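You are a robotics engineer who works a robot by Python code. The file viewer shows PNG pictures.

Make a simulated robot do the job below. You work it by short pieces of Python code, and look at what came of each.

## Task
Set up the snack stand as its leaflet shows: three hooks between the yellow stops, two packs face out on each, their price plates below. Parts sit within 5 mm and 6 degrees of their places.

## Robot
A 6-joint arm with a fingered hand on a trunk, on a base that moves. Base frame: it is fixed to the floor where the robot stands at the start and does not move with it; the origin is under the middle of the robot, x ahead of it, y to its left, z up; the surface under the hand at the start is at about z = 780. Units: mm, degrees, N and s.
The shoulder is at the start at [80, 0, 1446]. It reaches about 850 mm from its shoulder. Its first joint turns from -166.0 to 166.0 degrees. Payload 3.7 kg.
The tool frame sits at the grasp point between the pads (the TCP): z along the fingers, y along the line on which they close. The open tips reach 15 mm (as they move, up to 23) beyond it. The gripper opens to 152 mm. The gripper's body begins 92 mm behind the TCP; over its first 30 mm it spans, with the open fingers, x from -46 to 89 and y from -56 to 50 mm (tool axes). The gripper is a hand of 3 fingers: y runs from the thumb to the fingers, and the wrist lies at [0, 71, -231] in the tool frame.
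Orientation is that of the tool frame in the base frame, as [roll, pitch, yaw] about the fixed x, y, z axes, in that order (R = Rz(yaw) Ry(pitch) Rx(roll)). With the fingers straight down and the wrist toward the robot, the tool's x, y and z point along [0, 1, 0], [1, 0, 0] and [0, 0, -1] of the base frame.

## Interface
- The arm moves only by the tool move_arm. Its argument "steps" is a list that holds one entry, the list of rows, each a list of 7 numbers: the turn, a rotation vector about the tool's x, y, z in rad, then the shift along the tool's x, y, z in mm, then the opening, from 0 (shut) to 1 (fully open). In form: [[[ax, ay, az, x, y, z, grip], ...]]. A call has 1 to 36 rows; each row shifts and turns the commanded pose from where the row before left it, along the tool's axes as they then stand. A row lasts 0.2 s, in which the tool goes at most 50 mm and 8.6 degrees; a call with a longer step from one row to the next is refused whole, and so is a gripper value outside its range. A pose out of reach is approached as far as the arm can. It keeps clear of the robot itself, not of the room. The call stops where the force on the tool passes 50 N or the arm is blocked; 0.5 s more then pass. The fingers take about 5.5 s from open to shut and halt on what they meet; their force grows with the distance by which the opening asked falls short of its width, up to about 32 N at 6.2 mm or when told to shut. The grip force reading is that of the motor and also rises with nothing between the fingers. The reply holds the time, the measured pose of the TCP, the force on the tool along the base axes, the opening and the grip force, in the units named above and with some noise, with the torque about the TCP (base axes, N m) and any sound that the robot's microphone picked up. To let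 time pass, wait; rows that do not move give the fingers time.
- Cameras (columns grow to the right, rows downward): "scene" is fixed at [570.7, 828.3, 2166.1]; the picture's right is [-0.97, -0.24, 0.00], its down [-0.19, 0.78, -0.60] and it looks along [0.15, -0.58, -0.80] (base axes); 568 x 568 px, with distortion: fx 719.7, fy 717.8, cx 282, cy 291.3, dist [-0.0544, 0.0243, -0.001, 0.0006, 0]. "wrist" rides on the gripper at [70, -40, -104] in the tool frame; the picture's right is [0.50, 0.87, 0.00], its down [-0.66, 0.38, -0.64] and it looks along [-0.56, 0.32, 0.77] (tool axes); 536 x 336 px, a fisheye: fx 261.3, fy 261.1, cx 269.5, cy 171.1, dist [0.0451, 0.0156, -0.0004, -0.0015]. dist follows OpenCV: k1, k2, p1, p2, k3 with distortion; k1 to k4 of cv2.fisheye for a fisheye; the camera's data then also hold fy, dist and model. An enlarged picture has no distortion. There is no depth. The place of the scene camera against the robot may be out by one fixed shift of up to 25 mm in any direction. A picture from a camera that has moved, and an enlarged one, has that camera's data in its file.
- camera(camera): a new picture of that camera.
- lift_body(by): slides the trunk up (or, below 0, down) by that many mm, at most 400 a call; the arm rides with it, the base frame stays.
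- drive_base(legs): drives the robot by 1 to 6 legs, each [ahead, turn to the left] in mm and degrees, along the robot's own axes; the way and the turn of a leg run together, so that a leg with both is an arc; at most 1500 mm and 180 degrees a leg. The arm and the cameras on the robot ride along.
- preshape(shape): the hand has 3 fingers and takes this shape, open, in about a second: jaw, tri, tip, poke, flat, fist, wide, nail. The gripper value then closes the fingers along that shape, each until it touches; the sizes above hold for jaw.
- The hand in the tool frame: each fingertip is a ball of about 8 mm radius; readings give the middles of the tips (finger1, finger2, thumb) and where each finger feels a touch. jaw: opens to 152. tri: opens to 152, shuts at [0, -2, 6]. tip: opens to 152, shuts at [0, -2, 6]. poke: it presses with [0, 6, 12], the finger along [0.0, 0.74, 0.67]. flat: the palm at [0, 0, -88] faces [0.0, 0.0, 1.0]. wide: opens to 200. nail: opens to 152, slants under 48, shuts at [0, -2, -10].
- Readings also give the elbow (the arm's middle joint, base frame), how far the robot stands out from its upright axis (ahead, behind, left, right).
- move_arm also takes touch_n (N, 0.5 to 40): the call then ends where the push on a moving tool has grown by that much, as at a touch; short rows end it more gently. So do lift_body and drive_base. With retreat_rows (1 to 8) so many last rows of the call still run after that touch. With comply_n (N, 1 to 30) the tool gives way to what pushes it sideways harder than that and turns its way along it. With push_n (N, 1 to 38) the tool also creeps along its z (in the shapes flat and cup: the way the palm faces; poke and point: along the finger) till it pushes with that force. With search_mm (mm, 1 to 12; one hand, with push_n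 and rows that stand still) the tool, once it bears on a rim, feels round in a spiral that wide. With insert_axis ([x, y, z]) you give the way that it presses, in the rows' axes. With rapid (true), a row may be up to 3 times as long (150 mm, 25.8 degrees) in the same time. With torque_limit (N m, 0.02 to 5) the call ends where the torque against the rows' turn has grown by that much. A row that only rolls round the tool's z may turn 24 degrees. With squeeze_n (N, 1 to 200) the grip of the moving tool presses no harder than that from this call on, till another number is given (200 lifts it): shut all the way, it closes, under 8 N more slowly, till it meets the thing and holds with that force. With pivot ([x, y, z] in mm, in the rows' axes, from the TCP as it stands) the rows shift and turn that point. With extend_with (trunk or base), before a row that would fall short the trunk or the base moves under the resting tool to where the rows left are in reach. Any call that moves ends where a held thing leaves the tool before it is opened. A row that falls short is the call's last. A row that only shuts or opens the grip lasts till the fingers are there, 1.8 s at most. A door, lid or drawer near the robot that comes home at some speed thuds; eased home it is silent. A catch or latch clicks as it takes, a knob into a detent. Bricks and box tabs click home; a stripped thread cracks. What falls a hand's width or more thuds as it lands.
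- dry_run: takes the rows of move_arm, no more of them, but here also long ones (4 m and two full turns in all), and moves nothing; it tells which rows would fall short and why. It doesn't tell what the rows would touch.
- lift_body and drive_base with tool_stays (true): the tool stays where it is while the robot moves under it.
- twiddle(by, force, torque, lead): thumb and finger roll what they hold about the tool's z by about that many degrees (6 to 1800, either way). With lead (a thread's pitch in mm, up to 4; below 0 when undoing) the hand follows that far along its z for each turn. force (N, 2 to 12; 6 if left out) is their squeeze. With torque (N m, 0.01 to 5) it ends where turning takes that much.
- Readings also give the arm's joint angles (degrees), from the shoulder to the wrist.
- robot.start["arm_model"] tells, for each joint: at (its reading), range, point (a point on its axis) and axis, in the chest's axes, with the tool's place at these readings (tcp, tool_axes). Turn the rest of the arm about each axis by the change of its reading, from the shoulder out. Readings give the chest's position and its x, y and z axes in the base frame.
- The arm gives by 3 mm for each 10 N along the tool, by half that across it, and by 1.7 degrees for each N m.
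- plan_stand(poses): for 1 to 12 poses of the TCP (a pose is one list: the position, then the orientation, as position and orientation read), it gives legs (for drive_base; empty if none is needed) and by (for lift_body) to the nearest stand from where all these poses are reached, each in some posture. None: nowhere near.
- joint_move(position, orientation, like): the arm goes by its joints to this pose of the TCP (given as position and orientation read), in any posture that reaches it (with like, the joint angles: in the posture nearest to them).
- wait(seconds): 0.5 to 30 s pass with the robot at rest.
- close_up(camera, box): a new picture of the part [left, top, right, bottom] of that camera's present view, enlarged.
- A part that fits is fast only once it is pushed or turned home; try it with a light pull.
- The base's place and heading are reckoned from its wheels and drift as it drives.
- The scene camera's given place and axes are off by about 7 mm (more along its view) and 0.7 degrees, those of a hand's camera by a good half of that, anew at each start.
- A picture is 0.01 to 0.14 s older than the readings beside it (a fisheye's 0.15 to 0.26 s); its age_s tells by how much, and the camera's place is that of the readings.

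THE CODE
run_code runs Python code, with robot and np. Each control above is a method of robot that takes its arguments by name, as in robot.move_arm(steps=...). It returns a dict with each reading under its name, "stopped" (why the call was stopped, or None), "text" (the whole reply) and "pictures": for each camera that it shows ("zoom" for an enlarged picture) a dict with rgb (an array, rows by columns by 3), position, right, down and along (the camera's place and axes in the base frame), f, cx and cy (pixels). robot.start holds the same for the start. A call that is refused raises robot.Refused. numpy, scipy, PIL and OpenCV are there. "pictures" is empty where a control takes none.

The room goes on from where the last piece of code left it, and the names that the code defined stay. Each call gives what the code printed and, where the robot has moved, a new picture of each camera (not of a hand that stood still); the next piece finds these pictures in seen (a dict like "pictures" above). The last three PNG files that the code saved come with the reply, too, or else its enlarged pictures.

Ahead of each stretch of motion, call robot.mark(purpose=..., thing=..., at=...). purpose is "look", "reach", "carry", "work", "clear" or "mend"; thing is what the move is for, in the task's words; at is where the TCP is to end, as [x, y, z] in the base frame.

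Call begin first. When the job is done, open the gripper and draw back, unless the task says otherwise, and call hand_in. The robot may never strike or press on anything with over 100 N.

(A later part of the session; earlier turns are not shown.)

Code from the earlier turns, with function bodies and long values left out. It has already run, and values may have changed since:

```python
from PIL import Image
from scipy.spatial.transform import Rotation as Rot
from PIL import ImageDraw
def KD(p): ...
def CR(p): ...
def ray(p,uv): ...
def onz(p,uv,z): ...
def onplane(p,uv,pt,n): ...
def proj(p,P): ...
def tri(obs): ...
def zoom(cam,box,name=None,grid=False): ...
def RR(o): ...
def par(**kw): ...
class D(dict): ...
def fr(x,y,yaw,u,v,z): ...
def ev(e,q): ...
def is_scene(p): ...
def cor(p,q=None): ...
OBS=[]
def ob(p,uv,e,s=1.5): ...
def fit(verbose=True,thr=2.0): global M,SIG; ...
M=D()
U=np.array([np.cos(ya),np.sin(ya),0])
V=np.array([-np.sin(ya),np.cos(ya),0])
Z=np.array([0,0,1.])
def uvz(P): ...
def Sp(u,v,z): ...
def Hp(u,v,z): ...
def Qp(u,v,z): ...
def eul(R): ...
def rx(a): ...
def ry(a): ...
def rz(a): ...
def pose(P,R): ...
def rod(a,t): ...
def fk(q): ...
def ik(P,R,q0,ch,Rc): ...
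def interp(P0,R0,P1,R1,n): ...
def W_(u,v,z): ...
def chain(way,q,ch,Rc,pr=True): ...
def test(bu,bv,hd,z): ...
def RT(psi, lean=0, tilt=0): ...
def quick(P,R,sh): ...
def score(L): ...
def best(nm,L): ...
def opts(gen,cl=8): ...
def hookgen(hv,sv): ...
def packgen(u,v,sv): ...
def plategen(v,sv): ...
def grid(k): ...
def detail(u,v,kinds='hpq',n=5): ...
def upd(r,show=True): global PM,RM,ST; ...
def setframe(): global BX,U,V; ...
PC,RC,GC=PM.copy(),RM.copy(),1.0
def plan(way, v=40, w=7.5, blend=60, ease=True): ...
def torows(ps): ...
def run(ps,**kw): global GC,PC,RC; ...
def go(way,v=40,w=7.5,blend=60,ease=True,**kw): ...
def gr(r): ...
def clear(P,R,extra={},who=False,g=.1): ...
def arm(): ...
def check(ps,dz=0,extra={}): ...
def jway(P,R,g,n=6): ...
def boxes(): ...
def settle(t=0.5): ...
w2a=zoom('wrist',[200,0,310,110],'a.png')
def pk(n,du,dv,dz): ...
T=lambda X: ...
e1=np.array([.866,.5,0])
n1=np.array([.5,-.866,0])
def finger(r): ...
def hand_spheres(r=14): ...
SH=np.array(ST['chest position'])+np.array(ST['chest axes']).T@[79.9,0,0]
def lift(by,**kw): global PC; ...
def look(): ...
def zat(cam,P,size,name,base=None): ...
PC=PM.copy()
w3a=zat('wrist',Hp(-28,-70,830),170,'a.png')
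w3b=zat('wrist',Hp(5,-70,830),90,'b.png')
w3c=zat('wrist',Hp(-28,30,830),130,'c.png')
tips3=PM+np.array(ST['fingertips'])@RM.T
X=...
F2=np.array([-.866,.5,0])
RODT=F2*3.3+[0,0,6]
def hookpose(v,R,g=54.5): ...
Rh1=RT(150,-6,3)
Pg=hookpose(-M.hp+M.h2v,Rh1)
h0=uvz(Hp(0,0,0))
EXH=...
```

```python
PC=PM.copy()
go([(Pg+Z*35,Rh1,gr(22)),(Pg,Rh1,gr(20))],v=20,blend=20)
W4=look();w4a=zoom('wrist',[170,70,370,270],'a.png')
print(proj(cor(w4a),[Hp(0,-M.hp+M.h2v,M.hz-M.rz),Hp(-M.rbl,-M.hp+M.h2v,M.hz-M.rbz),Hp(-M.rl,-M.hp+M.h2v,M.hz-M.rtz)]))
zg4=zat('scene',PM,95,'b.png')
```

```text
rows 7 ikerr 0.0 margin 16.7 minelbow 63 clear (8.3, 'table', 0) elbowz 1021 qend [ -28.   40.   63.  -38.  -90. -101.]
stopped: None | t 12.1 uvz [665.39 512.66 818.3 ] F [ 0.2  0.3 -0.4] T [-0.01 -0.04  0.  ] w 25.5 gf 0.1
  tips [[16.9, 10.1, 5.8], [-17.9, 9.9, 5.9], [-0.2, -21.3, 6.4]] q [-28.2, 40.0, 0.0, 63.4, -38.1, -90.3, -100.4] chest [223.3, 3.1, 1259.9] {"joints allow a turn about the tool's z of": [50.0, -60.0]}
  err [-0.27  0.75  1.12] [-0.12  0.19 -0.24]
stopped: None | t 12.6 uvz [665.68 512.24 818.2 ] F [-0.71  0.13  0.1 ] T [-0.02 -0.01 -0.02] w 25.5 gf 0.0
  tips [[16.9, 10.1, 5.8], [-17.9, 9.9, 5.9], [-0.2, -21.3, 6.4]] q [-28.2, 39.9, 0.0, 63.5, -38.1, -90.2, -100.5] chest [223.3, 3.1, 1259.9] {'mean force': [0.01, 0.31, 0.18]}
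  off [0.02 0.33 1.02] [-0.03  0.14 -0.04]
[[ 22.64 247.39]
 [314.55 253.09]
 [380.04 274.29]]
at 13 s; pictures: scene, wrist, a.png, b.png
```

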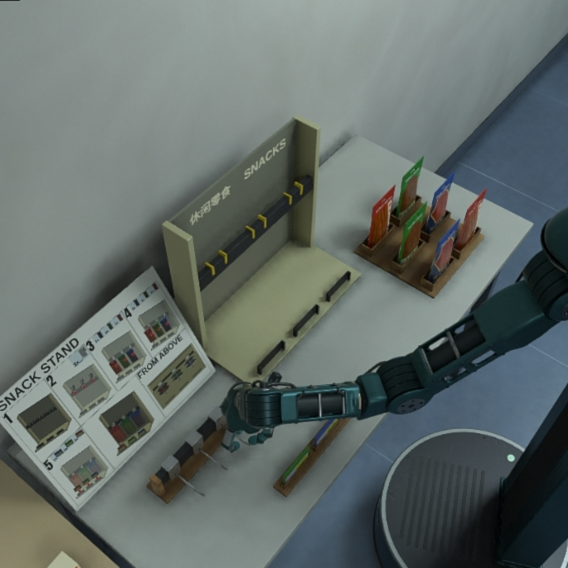

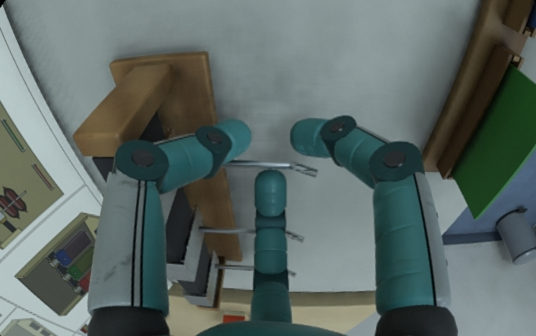

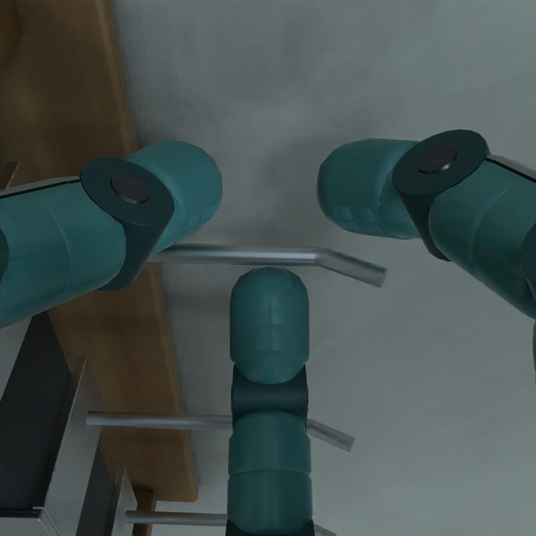

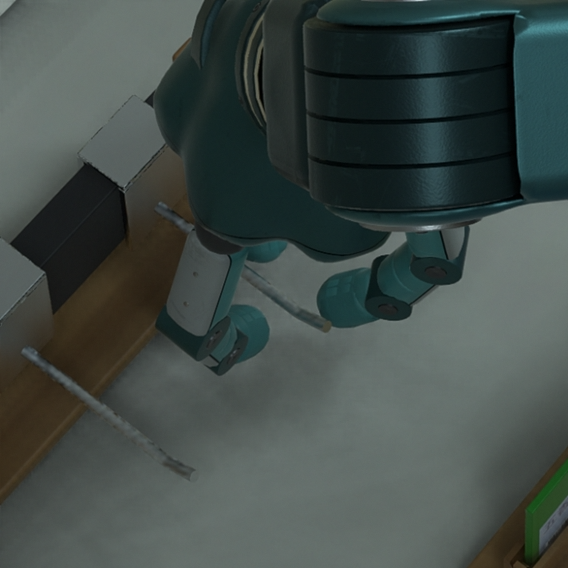

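```python
tips4=PM+np.array(ST['fingertips'])@RM.T
print(proj(cor(w4a),tips4),proj(cor(zg4),tips4))
X,e=tri([(cor(w4a),(384,277)),(cor(zg4),(327,326))]);print('tip',uvz(X),e,uvz(tips4))
ob(w4a,(384,277),'H(-rl,-hp+h2v,hz-rtz)',2);ob(w4a,(320,256),'H(-rbl,-hp+h2v,hz-rbz)',2);ob(w4a,(86,418),'H(0,0,hz-rz)',2);ob(w4a,(352,444),'H(-rl,0,hz-rtz)',2);ob(w4a,(126,517),'H(0,hp+h0v,hz-rz)',2)
for o,p,uv in [(10,w4a,(437,160)),(10,W4,(395,160)),(-9,zg4,(436,270)),(-9,zg4,(392,310))]:
    X=RM.T@(onplane(cor(p),uv,PM+RM@n1*o,RM@n1)-PM);print(o,round(X@e1,1),round(X[2],1))
```

```text
[[352.62 208.15]
 [267.04 313.51]
 [178.46 203.11]] [[335.8  299.13]
 [242.37 327.35]
 [259.77 238.46]]
tip [641.8  515.64 818.26] [0.4, 0.4] [[648.83 503.33 810.58]
 [666.25 533.2  814.48]
 [684.57 502.48 811.68]]
10 39.0 -6.7
10 53.1 -39.0
-9 52.2 -42.2
-9 39.8 -9.5
at 13 s; pictures: none, as the robot has not moved
```

```python
def grip(g,n=1,**kw):
    return run([(PC,RC,g)]*n,**kw)
grip(0,2,squeeze_n=25)
W5=look();w5a=zoom('wrist',[170,70,370,270],'a.png');PG1,RG1=PM.copy(),RM.copy()
```

```text
stopped: None | t 14.7 uvz [664.66 511.58 814.9 ] F [0.87 2.01 0.4 ] T [-0.    0.01 -0.01] w 0.9 gf 24.9
  tips [[6.0, 4.2, 4.7], [-5.2, 2.7, 3.3], [0.7, -4.9, 4.1]] q [-28.2, 39.9, 0.0, 63.0, -38.1, -90.0, -100.2] chest [224.5, 3.1, 1260.2] {'mean force': [0.69, 0.85, 0.02], "joints allow a turn about the tool's z of": [50.0, -60.0]}
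  err [-1.   -0.33 -2.28] [-0.07  0.27 -0.33]
stopped: None | t 15.2 uvz [664.69 511.49 814.6 ] F [0.54 2.52 0.7 ] T [-0.04  0.02 -0.02] w 0.2 gf 24.7
  tips [[6.0, 4.2, 4.7], [-4.3, 3.0, 4.2], [0.5, -3.9, 4.2]] q [-28.2, 39.9, 0.0, 62.9, -38.1, -89.9, -100.2] chest [224.5, 3.1, 1260.2] {'mean force': [1.78, 1.86, -0.26]}
  off [-0.96 -0.42 -2.58] [-0.07  0.27 -0.33]
at 15 s; pictures: scene, wrist, a.png
```

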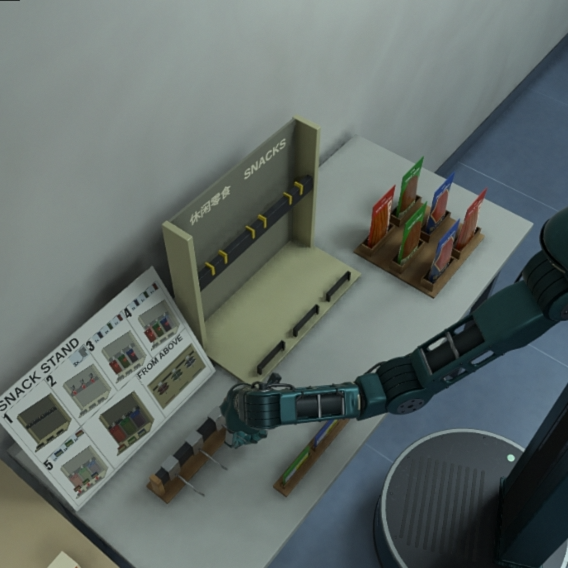

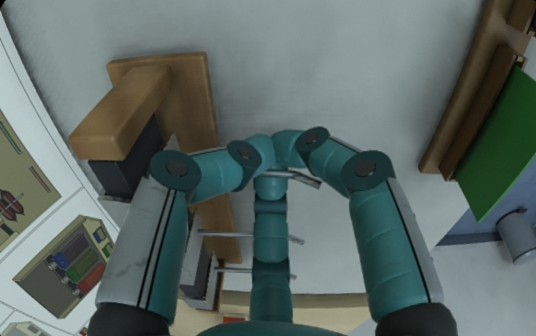

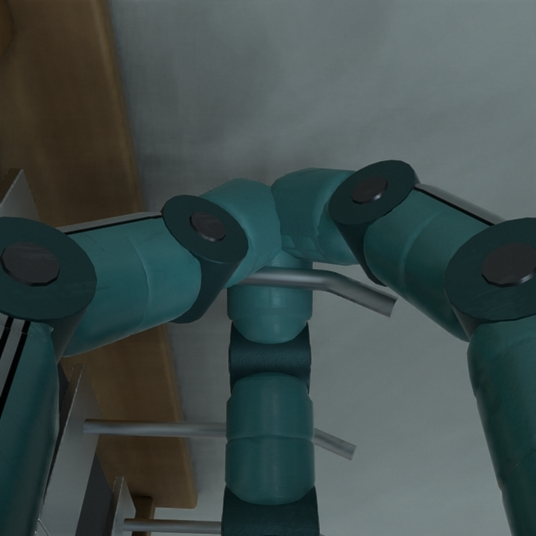

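```python
zg5=zoom('scene',[193,381,288,476],'b.png');print(ST['text'])
print(zg4['cx'],zg4['cy'],zg5['cx'],zg5['cy'])
w5b=zoom('wrist',[90,110,230,250],'a.png');w5c=zoom('wrist',[225,120,325,220],'c.png')
hv=-M.hp+M.h2v
print(proj(cor(w5b),[Hp(0,hv-M.sw,M.hz-M.sl),Hp(0,hv-M.sw,M.hz),Hp(M.sd,hv-M.sw,M.hz)]),proj(cor(w5c),[Hp(-M.rbl,hv,M.hz-M.rbz),Hp(-M.rl,hv,M.hz-M.rtz)]))
```

```text
time_s: 15.2
position: [813.1, 205.7, 814.6]
orientation: [179.4, 6.5, -143.6]
force: [1.5, 2.1, 0.7]
mean force: [1.78, 1.86, -0.26]
wrist_torque: [-0.03, 0.04, -0.02]
grip_width: 0.2
grasp_force: 24.7
shape: jaw
fingertips: [[6.0, 4.2, 4.7], [-4.3, 3.0, 4.2], [0.5, -3.9, 4.2]]
joint angles: [-28.2, 39.9, 0.0, 62.9, -38.1, -89.9, -100.2]
elbow: [520.4, 119.9, 1020.5]
trunk travel left (down, up): [-620.0, 220.0]
robot x, y, heading: [219.4, 1.1, 0.5]
stands out: [634.0, 268.0, 304.0, 304.0]
chest position: [224.5, 3.1, 1260.2]
chest axes: [[1.0, 0.0043, -0.0011], [-0.0043, 1.0, -0.0007], [0.0011, 0.0007, 1.0]]
518.6 -585.3 530.6 -532.2
[[349.39 102.91]
 [233.73 324.45]
 [ 69.67 318.42]] [[350.41 245.13]
 [492.28 290.85]]
at 15 s; pictures: b.png, a.png, c.png
```

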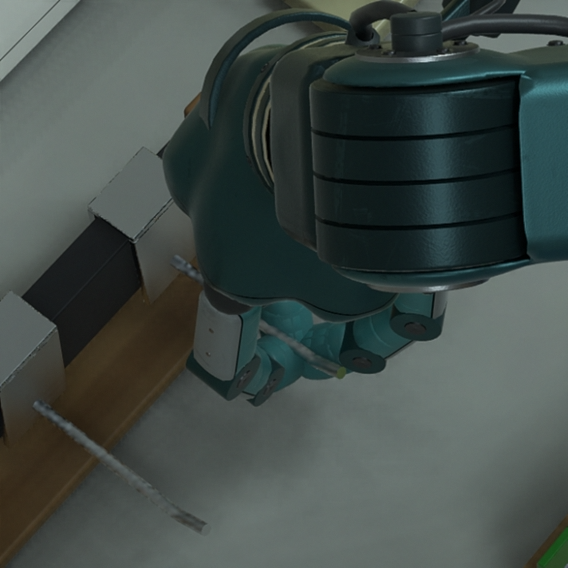

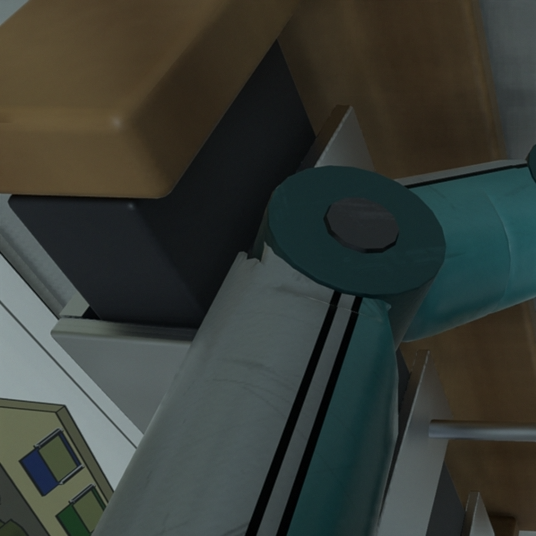

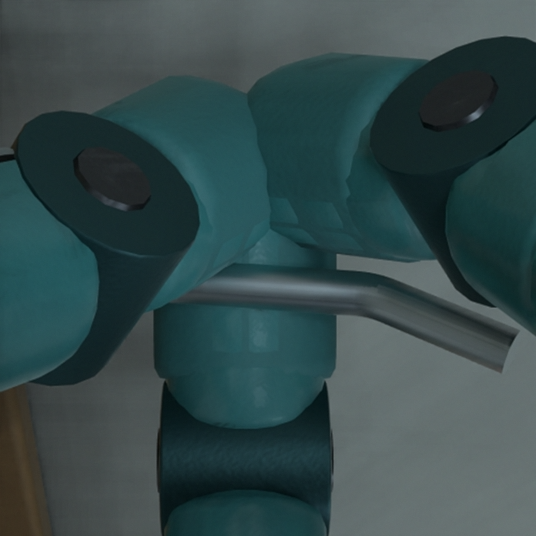

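```python
def sadpose(F,u0,v,ztop,R,du=17.5,dz=10): return F(u0+du,v,ztop-dz)-R@np.array([0,0,6.])
USF=M.uf-3.4;ZST=M.zbar+2.5
for hv,sv,ls in((-70,-130.5,(0,-4)),(0,0,(-15,-20,-25)),(70,130.5,(-25,-35,-40))):
    for l in ls:
        R=RT(120,l,12);A_=sadpose(Hp,0,hv,M.hz,R);B_=sadpose(Sp,USF,sv,ZST,R)
        print(hv,l,clear(B_,R,who=True,g=gr(21)),clear(B_,R,who=True,g=gr(29)))
        for z in (1100,1180,1260,1340,1420):
            sh=SH.copy();sh[2]=z
            print('   ',z,[np.round(quick(P,R,sh)) for P in (A_,A_+Z*55,B_,B_+Z*55-U*10)])
```

```text
-70 0 (8.8, 'R', 17) (4.9, 'R', 17)
    1100 [array([593., 110., -83.]), array([592., 113., -88.]), array([ 560.,  102., -136.]), array([ 568.,  105., -138.])]
    1180 [array([603., 100., -72.]), array([595., 107., -80.]), array([ 544.,   99., -134.]), array([ 544.,  104., -137.])]
    1260 [array([623.,  90., -61.]), array([608.,  93., -65.]), array([ 539.,   93., -130.]), array([ 531.,   99., -134.])]
    1340 [array([653.,  85., -56.]), array([632.,  88., -60.]), array([ 546.,   84., -124.]), array([ 530.,   92., -129.])]
    1420 [array([691.,  81., -52.]), array([664.,  84., -55.]), array([ 564.,   73., -116.]), array([ 541.,   83., -123.])]
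-70 -4 (5.7, 'R', 17) (1.8, 'R', 17)
    1100 [array([579., 111., -86.]), array([579., 115., -90.]), array([ 561.,  103., -135.]), array([ 569.,  106., -136.])]
    1180 [array([589., 103., -77.]), array([581., 109., -83.]), array([ 544.,  100., -133.]), array([ 545.,  105., -136.])]
    1260 [array([610.,  86., -60.]), array([594.,  99., -73.]), array([ 538.,   93., -130.]), array([ 531.,  100., -133.])]
    1340 [array([639.,  81., -56.]), array([618.,  85., -59.]), array([ 545.,   85., -125.]), array([ 529.,   93., -129.])]
    1420 [array([677.,  77., -51.]), array([650.,  80., -54.]), array([ 563.,   73., -118.]), array([ 540.,   83., -124.])]
0 -15 (8.0, 'back', 17) (5.9, 'back', 17)
    1100 [array([596., 101., -74.]), array([596., 105., -77.]), array([ 564.,  108., -123.]), array([ 573.,  110., -124.])]
    1180 [array([605.,  89., -65.]), array([598.,  98., -72.]), array([ 546.,  105., -121.]), array([ 547.,  110., -124.])]
    1260 [array([625.,  79., -57.]), array([610.,  83., -60.]), array([ 540.,   98., -119.]), array([ 533.,  105., -122.])]
    1340 [array([653.,  74., -53.]), array([633.,  78., -56.]), array([ 546.,   89., -115.]), array([ 531.,   98., -118.])]
    1420 [array([690.,  69., -49.]), array([664.,  72., -52.]), array([ 563.,   78., -110.]), array([ 541.,   88., -114.])]
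0 -20 (6.9, 'back', 17) (4.8, 'back', 17)
    1100 [array([580., 103., -77.]), array([580., 107., -80.]), array([ 562.,  108., -121.]), array([ 570.,  111., -122.])]
    1180 [array([590.,  93., -70.]), array([582., 100., -75.]), array([ 544.,  105., -120.]), array([ 545.,  110., -122.])]
    1260 [array([610.,  74., -57.]), array([595.,  89., -67.]), array([ 539.,   98., -118.]), array([ 531.,  106., -120.])]
    1340 [array([639.,  68., -53.]), array([618.,  72., -56.]), array([ 545.,   89., -115.]), array([ 529.,   98., -118.])]
    1420 [array([677.,  64., -49.]), array([650.,  67., -51.]), array([ 562.,   77., -111.]), array([ 539.,   88., -115.])]
0 -25 (5.9, 'back', 17) (3.7, 'back', 17)
    1100 [array([565., 103., -78.]), array([564., 108., -81.]), array([ 560.,  109., -120.]), array([ 569.,  112., -120.])]
    1180 [array([575.,  94., -72.]), array([567., 101., -76.]), array([ 544.,  105., -119.]), array([ 544.,  111., -120.])]
    1260 [array([596.,  80., -64.]), array([580.,  90., -70.]), array([ 538.,   98., -117.]), array([ 531.,  106., -119.])]
    1340 [array([626.,  63., -53.]), array([604.,  72., -59.]), array([ 545.,   88., -115.]), array([ 529.,   98., -117.])]
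    1420 [array([665.,  58., -49.]), array([638.,  61., -52.]), array([ 563.,   76., -113.]), array([ 539.,   87., -115.])]
70 -25 (5.9, 'back', 17) (3.7, 'back', 17)
    1100 [array([618.,  84., -62.]), array([618.,  89., -64.]), array([ 579.,  105., -109.]), array([ 588.,  107., -109.])]
    1180 [array([628.,  78., -58.]), array([620.,  82., -61.]), array([ 563.,  102., -108.]), array([ 564.,  108., -109.])]
    1260 [array([647.,  72., -54.]), array([633.,  76., -57.]), array([ 558.,   96., -106.]), array([ 551.,  103., -108.])]
    1340 [array([675.,  67., -50.]), array([655.,  70., -53.]), array([ 564.,   87., -102.]), array([ 549.,   96., -105.])]
    1420 [array([711.,  62., -47.]), array([686.,  65., -49.]), array([581.,  74., -98.]), array([ 559.,   85., -102.])]
70 -35 (3.6, 'back', 17) (1.3, 'back', 17)
    1100 [array([589.,  89., -68.]), array([587.,  95., -70.]), array([ 570.,  105., -106.]), array([ 577.,  109., -107.])]
    1180 [array([600.,  77., -62.]), array([591.,  86., -67.]), array([ 555.,  102., -106.]), array([ 554.,  108., -106.])]
    1260 [array([621.,  61., -54.]), array([606.,  70., -59.]), array([ 551.,   95., -105.]), array([ 542.,  102., -106.])]
    1340 [array([652.,  55., -51.]), array([630.,  59., -53.]), array([ 559.,   84., -104.]), array([ 542.,   94., -105.])]
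    1420 [array([691.,  50., -47.]), array([663.,  54., -49.]), array([ 578.,   71., -102.]), array([ 554.,   83., -103.])]
70 -40 (2.5, 'back', 17) (0.1, 'back', 17)
    1100 [array([576.,  89., -69.]), array([573.,  95., -71.]), array([ 566.,  105., -105.]), array([ 572.,  109., -105.])]
    1180 [array([588.,  77., -65.]), array([578.,  86., -68.]), array([ 552.,  101., -105.]), array([ 551.,  107., -105.])]
    1260 [array([611.,  56., -55.]), array([594.,  73., -63.]), array([ 549.,   93., -105.]), array([ 540.,  101., -105.])]
    1340 [array([643.,  49., -51.]), array([620.,  54., -54.]), array([ 559.,   83., -105.]), array([ 541.,   93., -105.])]
    1420 [array([683.,  44., -48.]), array([655.,  48., -50.]), array([ 579.,   68., -104.]), array([ 554.,   81., -104.])]
at 15 s; pictures: none, as the robot has not moved
```

```python
for d in (50,70,90):
  for z in (1220,1260,1300):
    sh=SH+[d,0,0];sh[2]=z;print(d,z)
    for hv,sv,ls in((-70,-130.5,(0,)),(0,0,(0,-10)),(70,130.5,(-15,-22))):
        for l in ls:
            R=RT(120,l,12);A_=sadpose(Hp,0,hv,M.hz,R);B_=sadpose(Sp,USF,sv,ZST,R)
            print('   ',hv,l,[np.round(quick(P,R,sh)[:2]).tolist() for P in (A_,A_+Z*55,B_,B_+Z*45-U*10,B_+Z*30-U*70+V*100)])
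```

```text
50 1220
    -70 0 [[569.0, 109.0], [557.0, 115.0], [495.0, 104.0], [490.0, 109.0], [434.0, 120.0]]
    0 0 [[625.0, 97.0], [613.0, 101.0], [505.0, 108.0], [500.0, 112.0], [473.0, 120.0]]
    0 -10 [[588.0, 100.0], [577.0, 108.0], [497.0, 110.0], [493.0, 116.0], [457.0, 124.0]]
    70 -15 [[627.0, 86.0], [616.0, 90.0], [522.0, 110.0], [518.0, 115.0], [506.0, 121.0]]
    70 -22 [[604.0, 85.0], [592.0, 95.0], [513.0, 111.0], [509.0, 116.0], [490.0, 122.0]]
50 1260
    -70 0 [[582.0, 104.0], [565.0, 111.0], [494.0, 100.0], [485.0, 106.0], [430.0, 117.0]]
    0 0 [[636.0, 95.0], [621.0, 98.0], [504.0, 104.0], [495.0, 110.0], [470.0, 118.0]]
    0 -10 [[600.0, 93.0], [585.0, 102.0], [495.0, 107.0], [487.0, 113.0], [452.0, 121.0]]
    70 -15 [[638.0, 83.0], [624.0, 87.0], [520.0, 107.0], [513.0, 113.0], [502.0, 118.0]]
    70 -22 [[615.0, 76.0], [600.0, 88.0], [511.0, 107.0], [504.0, 113.0], [486.0, 119.0]]
50 1300
    -70 0 [[596.0, 97.0], [577.0, 106.0], [496.0, 96.0], [484.0, 102.0], [429.0, 113.0]]
    0 0 [[649.0, 92.0], [631.0, 96.0], [506.0, 101.0], [494.0, 106.0], [470.0, 115.0]]
    0 -10 [[614.0, 82.0], [595.0, 96.0], [497.0, 102.0], [485.0, 109.0], [451.0, 117.0]]
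    70 -15 [[651.0, 81.0], [634.0, 84.0], [521.0, 103.0], [511.0, 109.0], [501.0, 115.0]]
    70 -22 [[629.0, 73.0], [611.0, 77.0], [513.0, 103.0], [502.0, 109.0], [486.0, 115.0]]
70 1220
    -70 0 [[553.0, 113.0], [540.0, 118.0], [477.0, 106.0], [472.0, 112.0], [414.0, 122.0]]
    0 0 [[609.0, 98.0], [597.0, 110.0], [485.0, 110.0], [481.0, 115.0], [454.0, 122.0]]
    0 -10 [[572.0, 105.0], [560.0, 112.0], [478.0, 114.0], [474.0, 119.0], [437.0, 127.0]]
    70 -15 [[611.0, 86.0], [600.0, 98.0], [502.0, 114.0], [498.0, 119.0], [486.0, 124.0]]
    70 -22 [[588.0, 93.0], [576.0, 101.0], [493.0, 115.0], [489.0, 120.0], [471.0, 125.0]]
70 1260
    -70 0 [[565.0, 108.0], [549.0, 114.0], [476.0, 102.0], [467.0, 108.0], [410.0, 119.0]]
    0 0 [[620.0, 95.0], [605.0, 103.0], [484.0, 107.0], [476.0, 112.0], [450.0, 120.0]]
    0 -10 [[584.0, 99.0], [568.0, 107.0], [476.0, 110.0], [468.0, 116.0], [432.0, 124.0]]
    70 -15 [[622.0, 84.0], [608.0, 88.0], [500.0, 110.0], [493.0, 116.0], [482.0, 121.0]]
    70 -22 [[599.0, 85.0], [584.0, 95.0], [492.0, 111.0], [484.0, 117.0], [467.0, 122.0]]
70 1300
    -70 0 [[580.0, 102.0], [560.0, 110.0], [478.0, 98.0], [466.0, 104.0], [410.0, 115.0]]
    0 0 [[634.0, 93.0], [615.0, 96.0], [486.0, 103.0], [474.0, 109.0], [450.0, 117.0]]
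    0 -10 [[598.0, 91.0], [579.0, 102.0], [478.0, 105.0], [466.0, 112.0], [431.0, 120.0]]
    70 -15 [[635.0, 81.0], [618.0, 85.0], [502.0, 106.0], [491.0, 113.0], [481.0, 118.0]]
    70 -22 [[613.0, 73.0], [594.0, 88.0], [493.0, 106.0], [482.0, 113.0], [466.0, 118.0]]
90 1220
    -70 0 [[536.0, 116.0], [523.0, 121.0], [459.0, 109.0], [455.0, 114.0], [395.0, 124.0]]
    0 0 [[593.0, 108.0], [581.0, 115.0], [466.0, 113.0], [461.0, 118.0], [434.0, 124.0]]
    0 -10 [[556.0, 109.0], [544.0, 115.0], [459.0, 116.0], [455.0, 122.0], [417.0, 129.0]]
    70 -15 [[595.0, 97.0], [584.0, 105.0], [482.0, 117.0], [478.0, 123.0], [467.0, 127.0]]
    70 -22 [[572.0, 98.0], [560.0, 106.0], [473.0, 118.0], [470.0, 124.0], [451.0, 129.0]]
90 1260
    -70 0 [[549.0, 111.0], [532.0, 117.0], [458.0, 105.0], [450.0, 111.0], [391.0, 121.0]]
    0 0 [[605.0, 100.0], [589.0, 110.0], [464.0, 110.0], [456.0, 115.0], [430.0, 122.0]]
    0 -10 [[568.0, 104.0], [552.0, 111.0], [457.0, 112.0], [449.0, 119.0], [412.0, 126.0]]
    70 -15 [[607.0, 86.0], [592.0, 100.0], [480.0, 114.0], [473.0, 119.0], [462.0, 124.0]]
    70 -22 [[583.0, 92.0], [568.0, 100.0], [472.0, 114.0], [464.0, 120.0], [447.0, 125.0]]
90 1300
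    -70 0 [[565.0, 106.0], [544.0, 113.0], [461.0, 100.0], [448.0, 107.0], [391.0, 117.0]]
    0 0 [[619.0, 93.0], [600.0, 104.0], [467.0, 106.0], [455.0, 111.0], [430.0, 119.0]]
    0 -10 [[582.0, 97.0], [563.0, 106.0], [459.0, 108.0], [447.0, 115.0], [411.0, 122.0]]
    70 -15 [[620.0, 81.0], [602.0, 92.0], [482.0, 109.0], [471.0, 116.0], [461.0, 121.0]]
    70 -22 [[598.0, 83.0], [579.0, 94.0], [474.0, 109.0], [462.0, 116.0], [446.0, 121.0]]
at 15 s; pictures: none, as the robot has not moved
```

```python
Rs1=RT(120,0,12);hv=-M.hp+M.h2v;A1=sadpose(Hp,-0.5,hv,M.hz,Rs1)
robot.mark(purpose='mend',thing='first hook',at=list(A1))
grip(gr(21),1)
go([(PC+Z*30-U*2,RC,gr(26)),(A1+Z*52-U*38,RT(128,-3,10),gr(38))],v=25,blend=25)
lift(-95,tool_stays=True)
W6=look();w6a=zat('wrist',Hp(-20,hv,830),200,'a.png')
```

```text
stopped: None | t 16.5 uvz [664.16 509.95 817.8 ] F [-0.16  0.37 -0.2 ] T [-0.01 -0.   -0.01] w 26.0 gf 0.0
  tips [[19.4, 11.4, 5.5], [-18.2, 10.2, 5.8], [0.0, -20.9, 5.5]] q [-28.2, 39.9, 0.0, 63.5, -38.1, -90.2, -100.5] chest [223.0, 1.2, 1260.3] {'mean force': [0.43, 0.85, -2.4], "joints allow a turn about the tool's z of": [50.0, -60.0]}
  err [-1.49 -1.96  0.62] [-0.03  0.14 -0.14]
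rows 8 ikerr 0.0 margin 10.9 minelbow 54 clear (13.7, 'table', 0) elbowz 1023 qend [ -29.   52.   54.  -46. -104.  -85.]
stopped: None | t 18.6 uvz [697.53 515.67 897.8 ] F [ 0.5  -0.65 -0.1 ] T [-0.02 -0.02 -0.01] w 59.1 gf 0.1
  tips [[33.6, 18.8, 6.8], [-33.0, 18.3, 6.2], [0.4, -38.2, 6.6]] q [-28.9, 52.0, 0.0, 54.8, -46.5, -104.5, -85.5] chest [223.1, 1.4, 1260.3] {"joints allow a turn about the tool's z of": [40.0, -80.0]}
  err [-0.67 -0.21  0.79] [-0.04 -0.02  0.18]
stopped: None | t 20.6 uvz [697.27 515.77 897.6 ] F [ 0.07 -0.41  0.4 ] T [ 0.02 -0.01  0.  ] w 59.1 gf 0.1
  tips [[33.6, 18.8, 6.8], [-33.0, 18.3, 6.2], [0.4, -38.2, 6.6]] q [-28.9, 58.2, 0.0, 62.8, -50.2, -114.0, -96.8] chest [223.2, 2.1, 1166.1] {}
stopped: None | t 21.1 uvz [696.33 515.69 898.4 ] F [-0.37  0.6  -0.1 ] T [-0.01 -0.01  0.02] w 59.1 gf 0.0
  tips [[33.6, 18.8, 6.8], [-33.0, 18.3, 6.2], [0.4, -38.2, 6.6]] q [-28.9, 58.2, 0.0, 62.7, -50.2, -113.9, -96.7] chest [223.2, 2.1, 1166.2] {'mean force': [0.09, 0.02, 0.11]}
  off [-1.87 -0.18  1.39] [0.04 0.04 0.2 ]
at 21 s; pictures: scene, wrist, a.png
```

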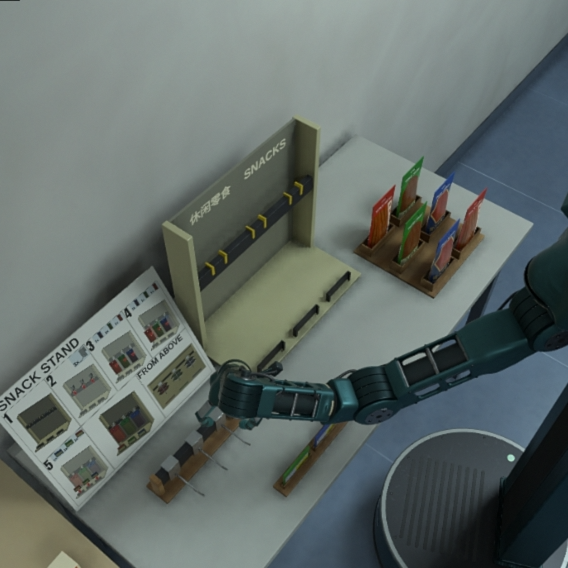

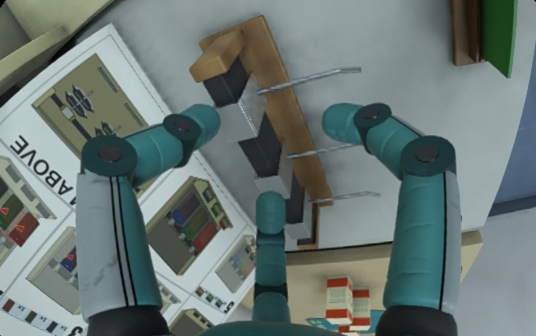

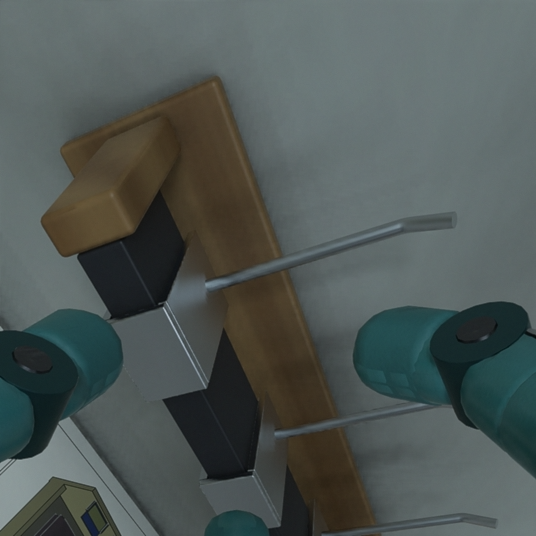

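```python
def overlay(p,pts,name,lines=[],k=1.5,gain=1.4):
    im=Image.fromarray(np.clip(p['rgb']*gain,0,255).astype(np.uint8));im=im.resize((int(im.width*k),int(im.height*k)),Image.BICUBIC);d=ImageDraw.Draw(im);c=cor(p)
    if len(pts):
      for x,y in (np.atleast_2d(proj(c,pts))+.5)*k-.5: d.ellipse([x-2,y-2,x+2,y+2],outline=(255,0,255))
    for L in lines: d.line([tuple(x) for x in (proj(c,L)+.5)*k-.5],fill=(0,255,255))
    im.save(name)
def hookpts(F,u0,v,zt): return [F(u0+a,v+b,zt+c) for a,b,c in [(0,M.sw,0),(0,-M.sw,0),(M.sd,M.sw,0),(M.sd,-M.sw,0),(0,-M.sw,-M.sl),(0,M.sw,-M.sl),(0,0,-M.rz),(-M.rbl,0,-M.rbz),(-M.rl,0,-M.rtz)]]
overlay(w6a,hookpts(Hp,0,hv,M.hz)+hookpts(Hp,0,0,M.hz)+hookpts(Hp,0,M.hp,M.hz),'a.png',k=2)
print(ST['chest axes'])
```

```text
[[1.0, 0.0043, -0.0001], [-0.0043, 1.0, -0.0001], [0.0001, 0.0001, 1.0]]
at 21 s; pictures: a.png
```

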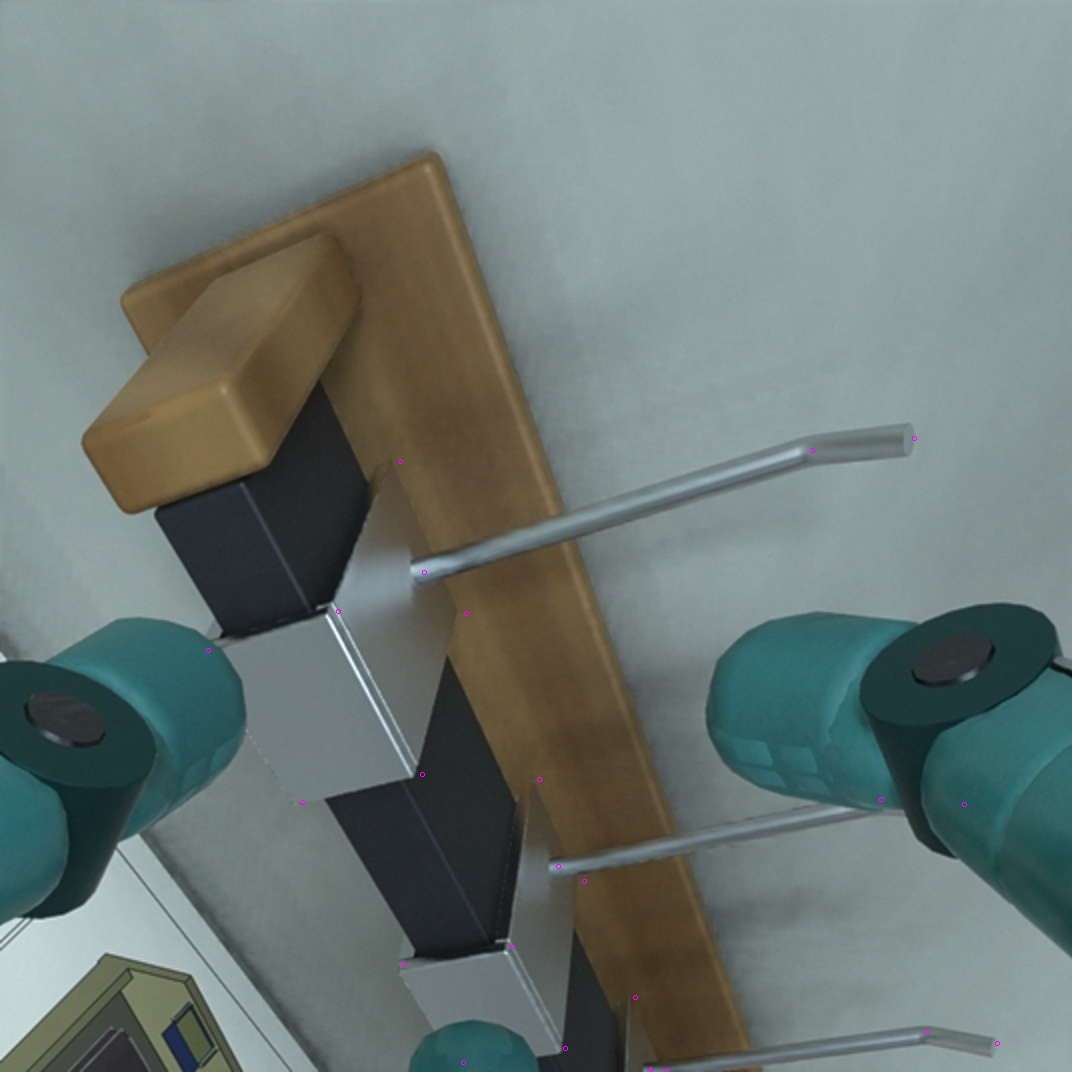

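```python
A1=sadpose(Hp,0.5,hv,M.hz,Rs1,17,10.5)
PC=PC+(PM-PC)*0.6
robot.mark(purpose='reach',thing='first hook',at=list(A1))
go([(A1+Z*36,Rs1,gr(35)),(A1,Rs1,gr(33))],v=20,blend=18)
W7=look();w7a=zoom('wrist',[170,70,370,270]);overlay(w7a,hookpts(Hp,0.5,hv,M.hz)+list(PM+np.array(ST['fingertips'])@RM.T),'a.png',k=2)
zg7=zat('scene',PM,95,'b.png')
```

```text
rows 6 ikerr 0.0 margin 1.9 minelbow 32 clear (30.8, 'table', 0) elbowz 1021 qend [ -27.   66.   32.  -48. -103.  -75.]
stopped: None | t 22.8 uvz [735.01 516.18 843.3 ] F [ 0.47 -0.34  0.1 ] T [-0.01 -0.04 -0.01] w 49.1 gf 0.1
  tips [[28.8, 16.7, 6.2], [-28.6, 16.2, 6.1], [-0.9, -32.6, 6.5]] q [-26.8, 66.2, 0.0, 31.9, -47.5, -102.8, -74.8] chest [223.2, 2.1, 1166.2] {"joints allow a turn about the tool's z of": [0.0, -90.0]}
  err [-1.69  0.31 -1.21] [0.02 0.1  0.04]
stopped: None | t 23.3 uvz [734.82 516.1  843.2 ] F [-0.13  0.81 -0.2 ] T [-0.01  0.04  0.04] w 49.3 gf 0.0
  tips [[29.9, 15.8, 5.9], [-28.6, 16.2, 6.1], [-0.9, -32.6, 6.5]] q [-26.9, 66.1, 0.0, 32.1, -47.6, -102.9, -74.9] chest [223.2, 2.1, 1166.2] {'mean force': [0.25, 0.14, -0.13]}
  off [-1.88  0.23 -1.31] [0.02 0.1  0.04]
at 23 s; pictures: scene, wrist, a.png, b.png
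```

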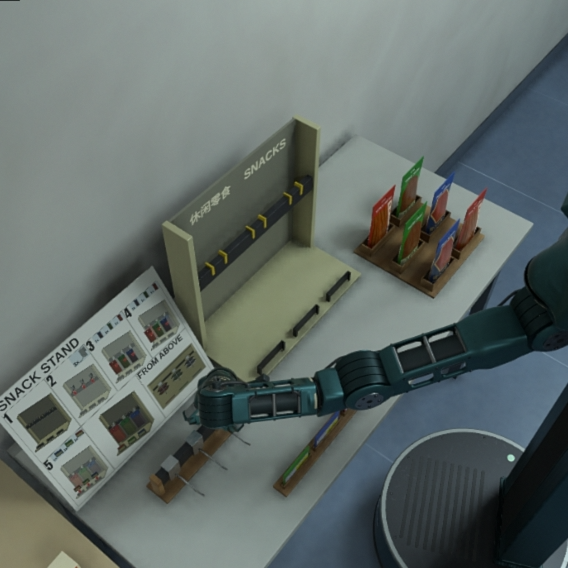

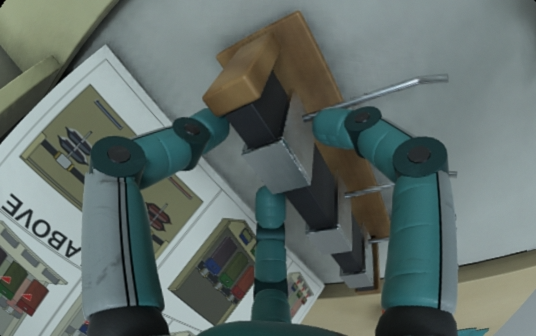

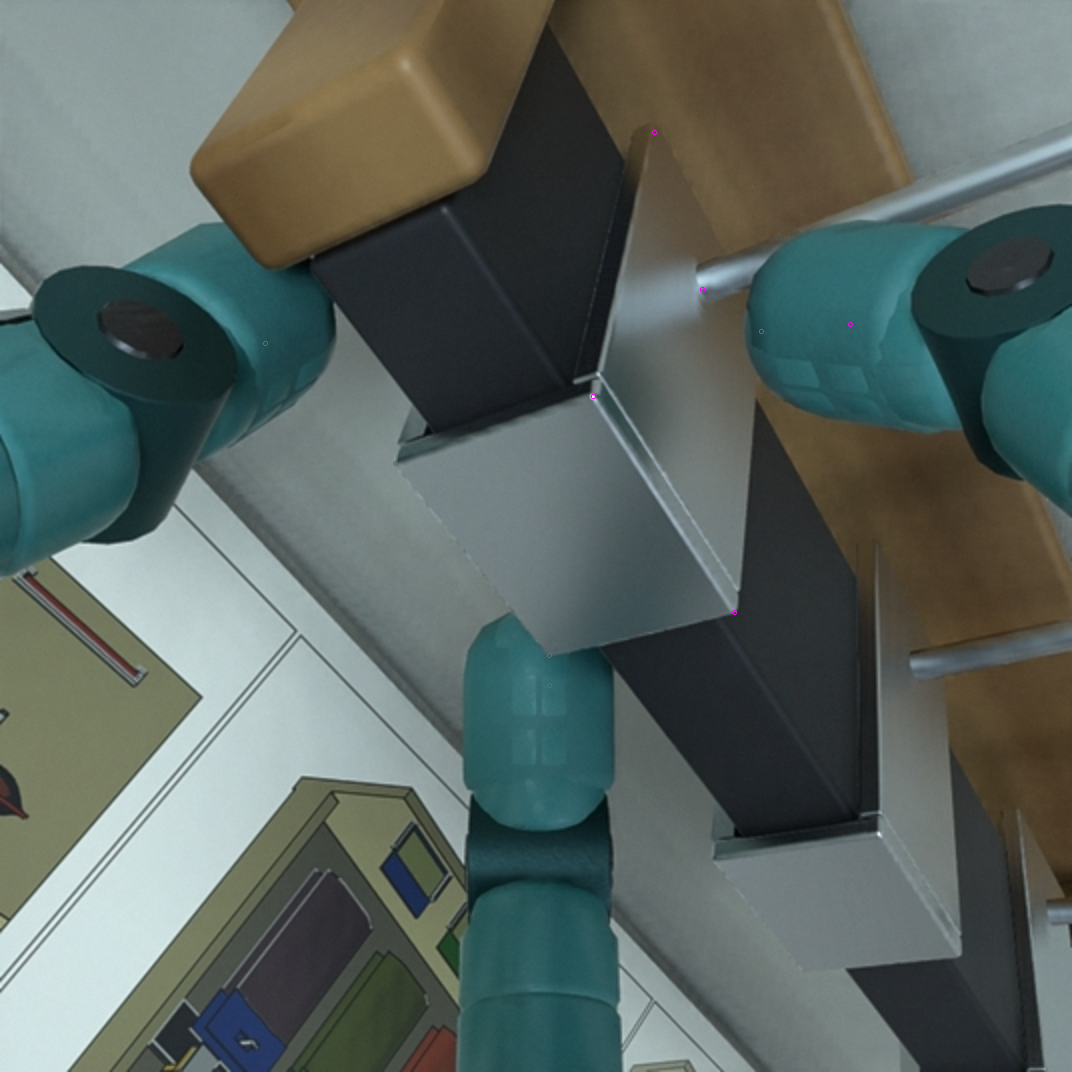

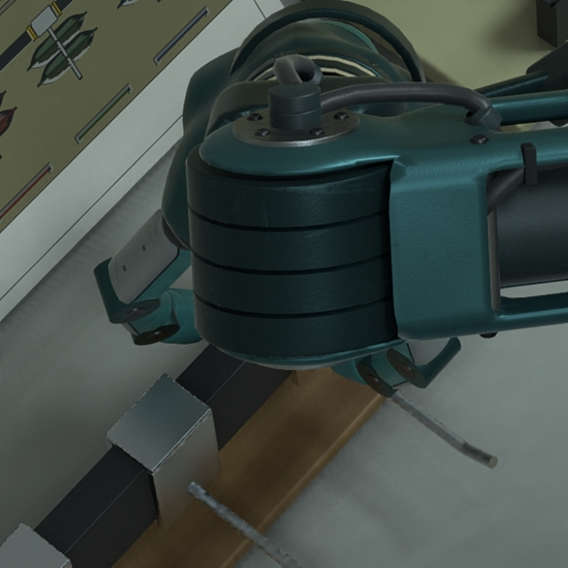

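```python
run([(PC+U*1.7+Z*0.7,RC,gr(30)),(PC+U*1.7+Z*0.7,RC,0),(PC+U*1.7+Z*0.7,RC,0)],squeeze_n=14)
W8=look();w8a=zoom('wrist',[170,70,370,270]);overlay(w8a,hookpts(Hp,0.5,hv,M.hz)+list(PM+np.array(ST['fingertips'])@RM.T),'a.png',k=2);print(ST['text'])
```

```text
stopped: None | t 25.9 uvz [741.94 516.78 843.7 ] F [ 7.54 -1.32 -0.4 ] T [-0.03  0.07 -0.02] w 13.5 gf 14.5
  tips [[26.6, 14.4, 5.7], [-7.2, 3.5, 3.8], [-0.1, -7.6, 5.8]] q [-26.5, 66.9, 0.0, 30.5, -47.5, -102.1, -74.5] chest [225.2, 1.0, 1164.1] {'mean force': [6.09, -3.17, -0.1], 'touch': [[21.5, 12.3, 6.6], [-3.3, 4.8, 3.3], [2.2, -4.2, 3.5]], "joints allow a turn about the tool's z of": [0.0, -90.0]}
  err [ 3.54  0.91 -1.51] [0.07 0.01 0.04]
stopped: None | t 26.4 uvz [741.94 516.78 843.7 ] F [ 7.29 -1.75  0.4 ] T [ 0.01  0.05 -0.01] w 13.3 gf 13.9
  tips [[26.6, 14.4, 5.7], [-7.2, 3.5, 3.8], [-0.1, -7.6, 5.8]] q [-26.5, 66.9, 0.0, 30.5, -47.5, -102.0, -74.4] chest [225.2, 1.0, 1164.1] {'mean force': [6.2, -3.62, 0.03], 'touch': [[21.5, 12.7, 7.0], [-2.9, 5.0, 3.4], [3.3, -4.0, 4.1]]}
  off [ 3.54  0.91 -1.51] [0.07 0.01 0.04]
time_s: 26.4
position: [886.1, 179.9, 843.7]
orientation: [-174.0, 10.4, -172.8]
force: [6.0, -4.5, 0.4]
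mean force: [6.2, -3.62, 0.03]
wrist_torque: [0.03, 0.04, -0.01]
grip_width: 13.3
grasp_force: 13.9
shape: jaw
fingertips: [[26.6, 14.4, 5.7], [-7.2, 3.5, 3.8], [-0.1, -7.6, 5.8]]
touch: [[21.5, 12.7, 7.0], [-2.9, 5.0, 3.4], [3.3, -4.0, 4.1]]
joint angles: [-26.5, 66.9, 0.0, 30.5, -47.5, -102.0, -74.4]
elbow: [597.0, 151.1, 1063.4]
trunk travel left (down, up): [-525.0, 315.0]
robot x, y, heading: [219.4, 1.1, 0.5]
stands out: [706.0, 268.0, 323.0, 304.0]
chest position: [225.2, 1.0, 1164.1]
chest axes: [[1.0, 0.0042, -0.0013], [-0.0042, 1.0, 0.0005], [0.0013, -0.0005, 1.0]]
at 26 s; pictures: scene, wrist, a.png
```

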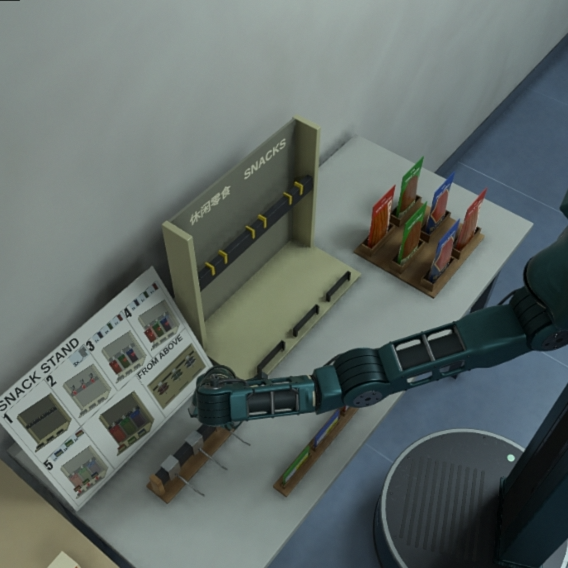

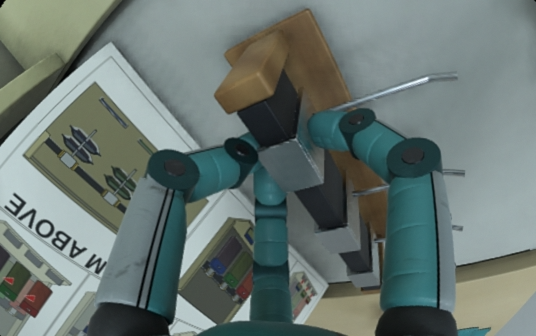

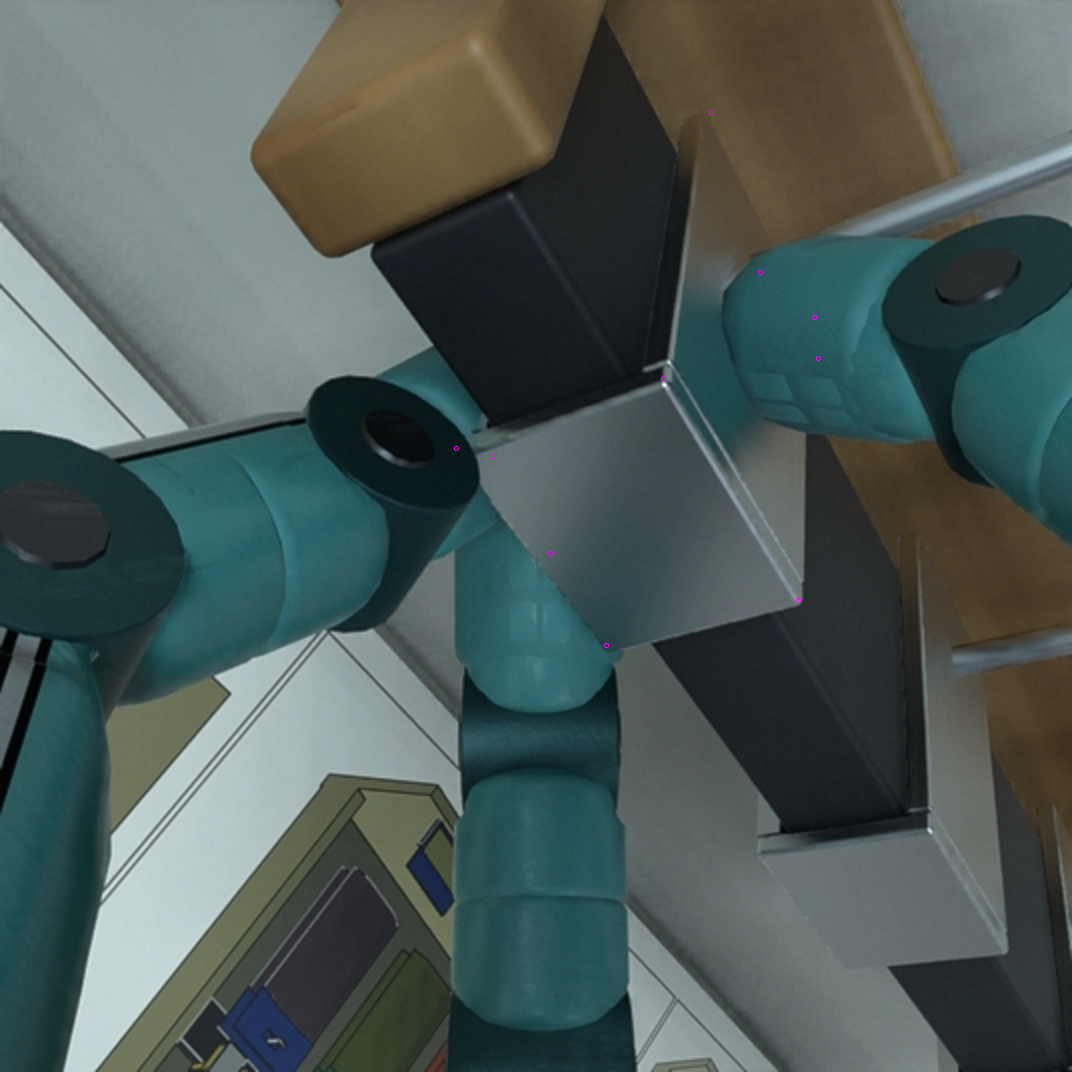

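```python
PG1,RG1=PM.copy(),RM.copy()
robot.mark(purpose='carry',thing='first hook',at=list(sadpose(Sp,USF,-M.pit,ZST,Rs1,23,11)))
go([(PC+U*3.3+Z*2,RC,0),(PC+U*3.3+Z*58,RC,0)],v=12,blend=2)
W9=look();w9a=zoom('wrist',[200,50,460,290]);
def held(pts,Pg,Rg): return [PM+RM@Rg.T@(p-Pg) for p in pts]
overlay(w9a,held(hookpts(Hp,0.3,hv,M.hz),PG1,RG1),'a.png',k=2);zg9=zat('scene',PM,95,'b.png')
```

```text
rows 7 ikerr 0.0 margin 6.4 minelbow 31 clear (39.2, 'table', 0) elbowz 1064 qend [ -27.   70.   38.  -50. -109.  -82.]
stopped: None | t 28.3 uvz [740.88 516.21 902.5 ] F [ 0.58 -0.08 -0.6 ] T [-0.05 -0.01  0.  ] w 13.4 gf 14.0
  tips [[26.6, 14.4, 5.7], [-6.5, 3.9, 3.1], [0.0, -6.0, 5.1]] q [-26.5, 69.6, 0.0, 37.2, -49.4, -108.4, -81.9] chest [223.8, 2.9, 1164.5] {'touch': [[22.9, 13.3, 7.5], None, [0.8, -1.4, 4.1]], "joints allow a turn about the tool's z of": [10.0, -90.0]}
  err [-0.82  0.34 -0.71] [-0.07  0.05  0.02]
stopped: None | t 28.8 uvz [739.97 516.8  902.6 ] F [ 1.2  -1.01 -1.4 ] T [ 0.03 -0.03  0.01] w 13.4 gf 13.7
  tips [[26.6, 14.4, 5.7], [-6.5, 3.9, 3.1], [0.0, -6.0, 5.1]] q [-26.5, 69.5, 0.0, 37.3, -49.4, -108.4, -81.9] chest [223.8, 3.0, 1164.5] {'mean force': [0.2, -0.11, -0.66], 'touch': [[21.8, 13.2, 7.0], None, [0.9, -2.0, 3.2]]}
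  off [-1.73  0.93 -0.61] [-0.01 -0.04  0.02]
at 29 s; pictures: scene, wrist, a.png, b.png
```

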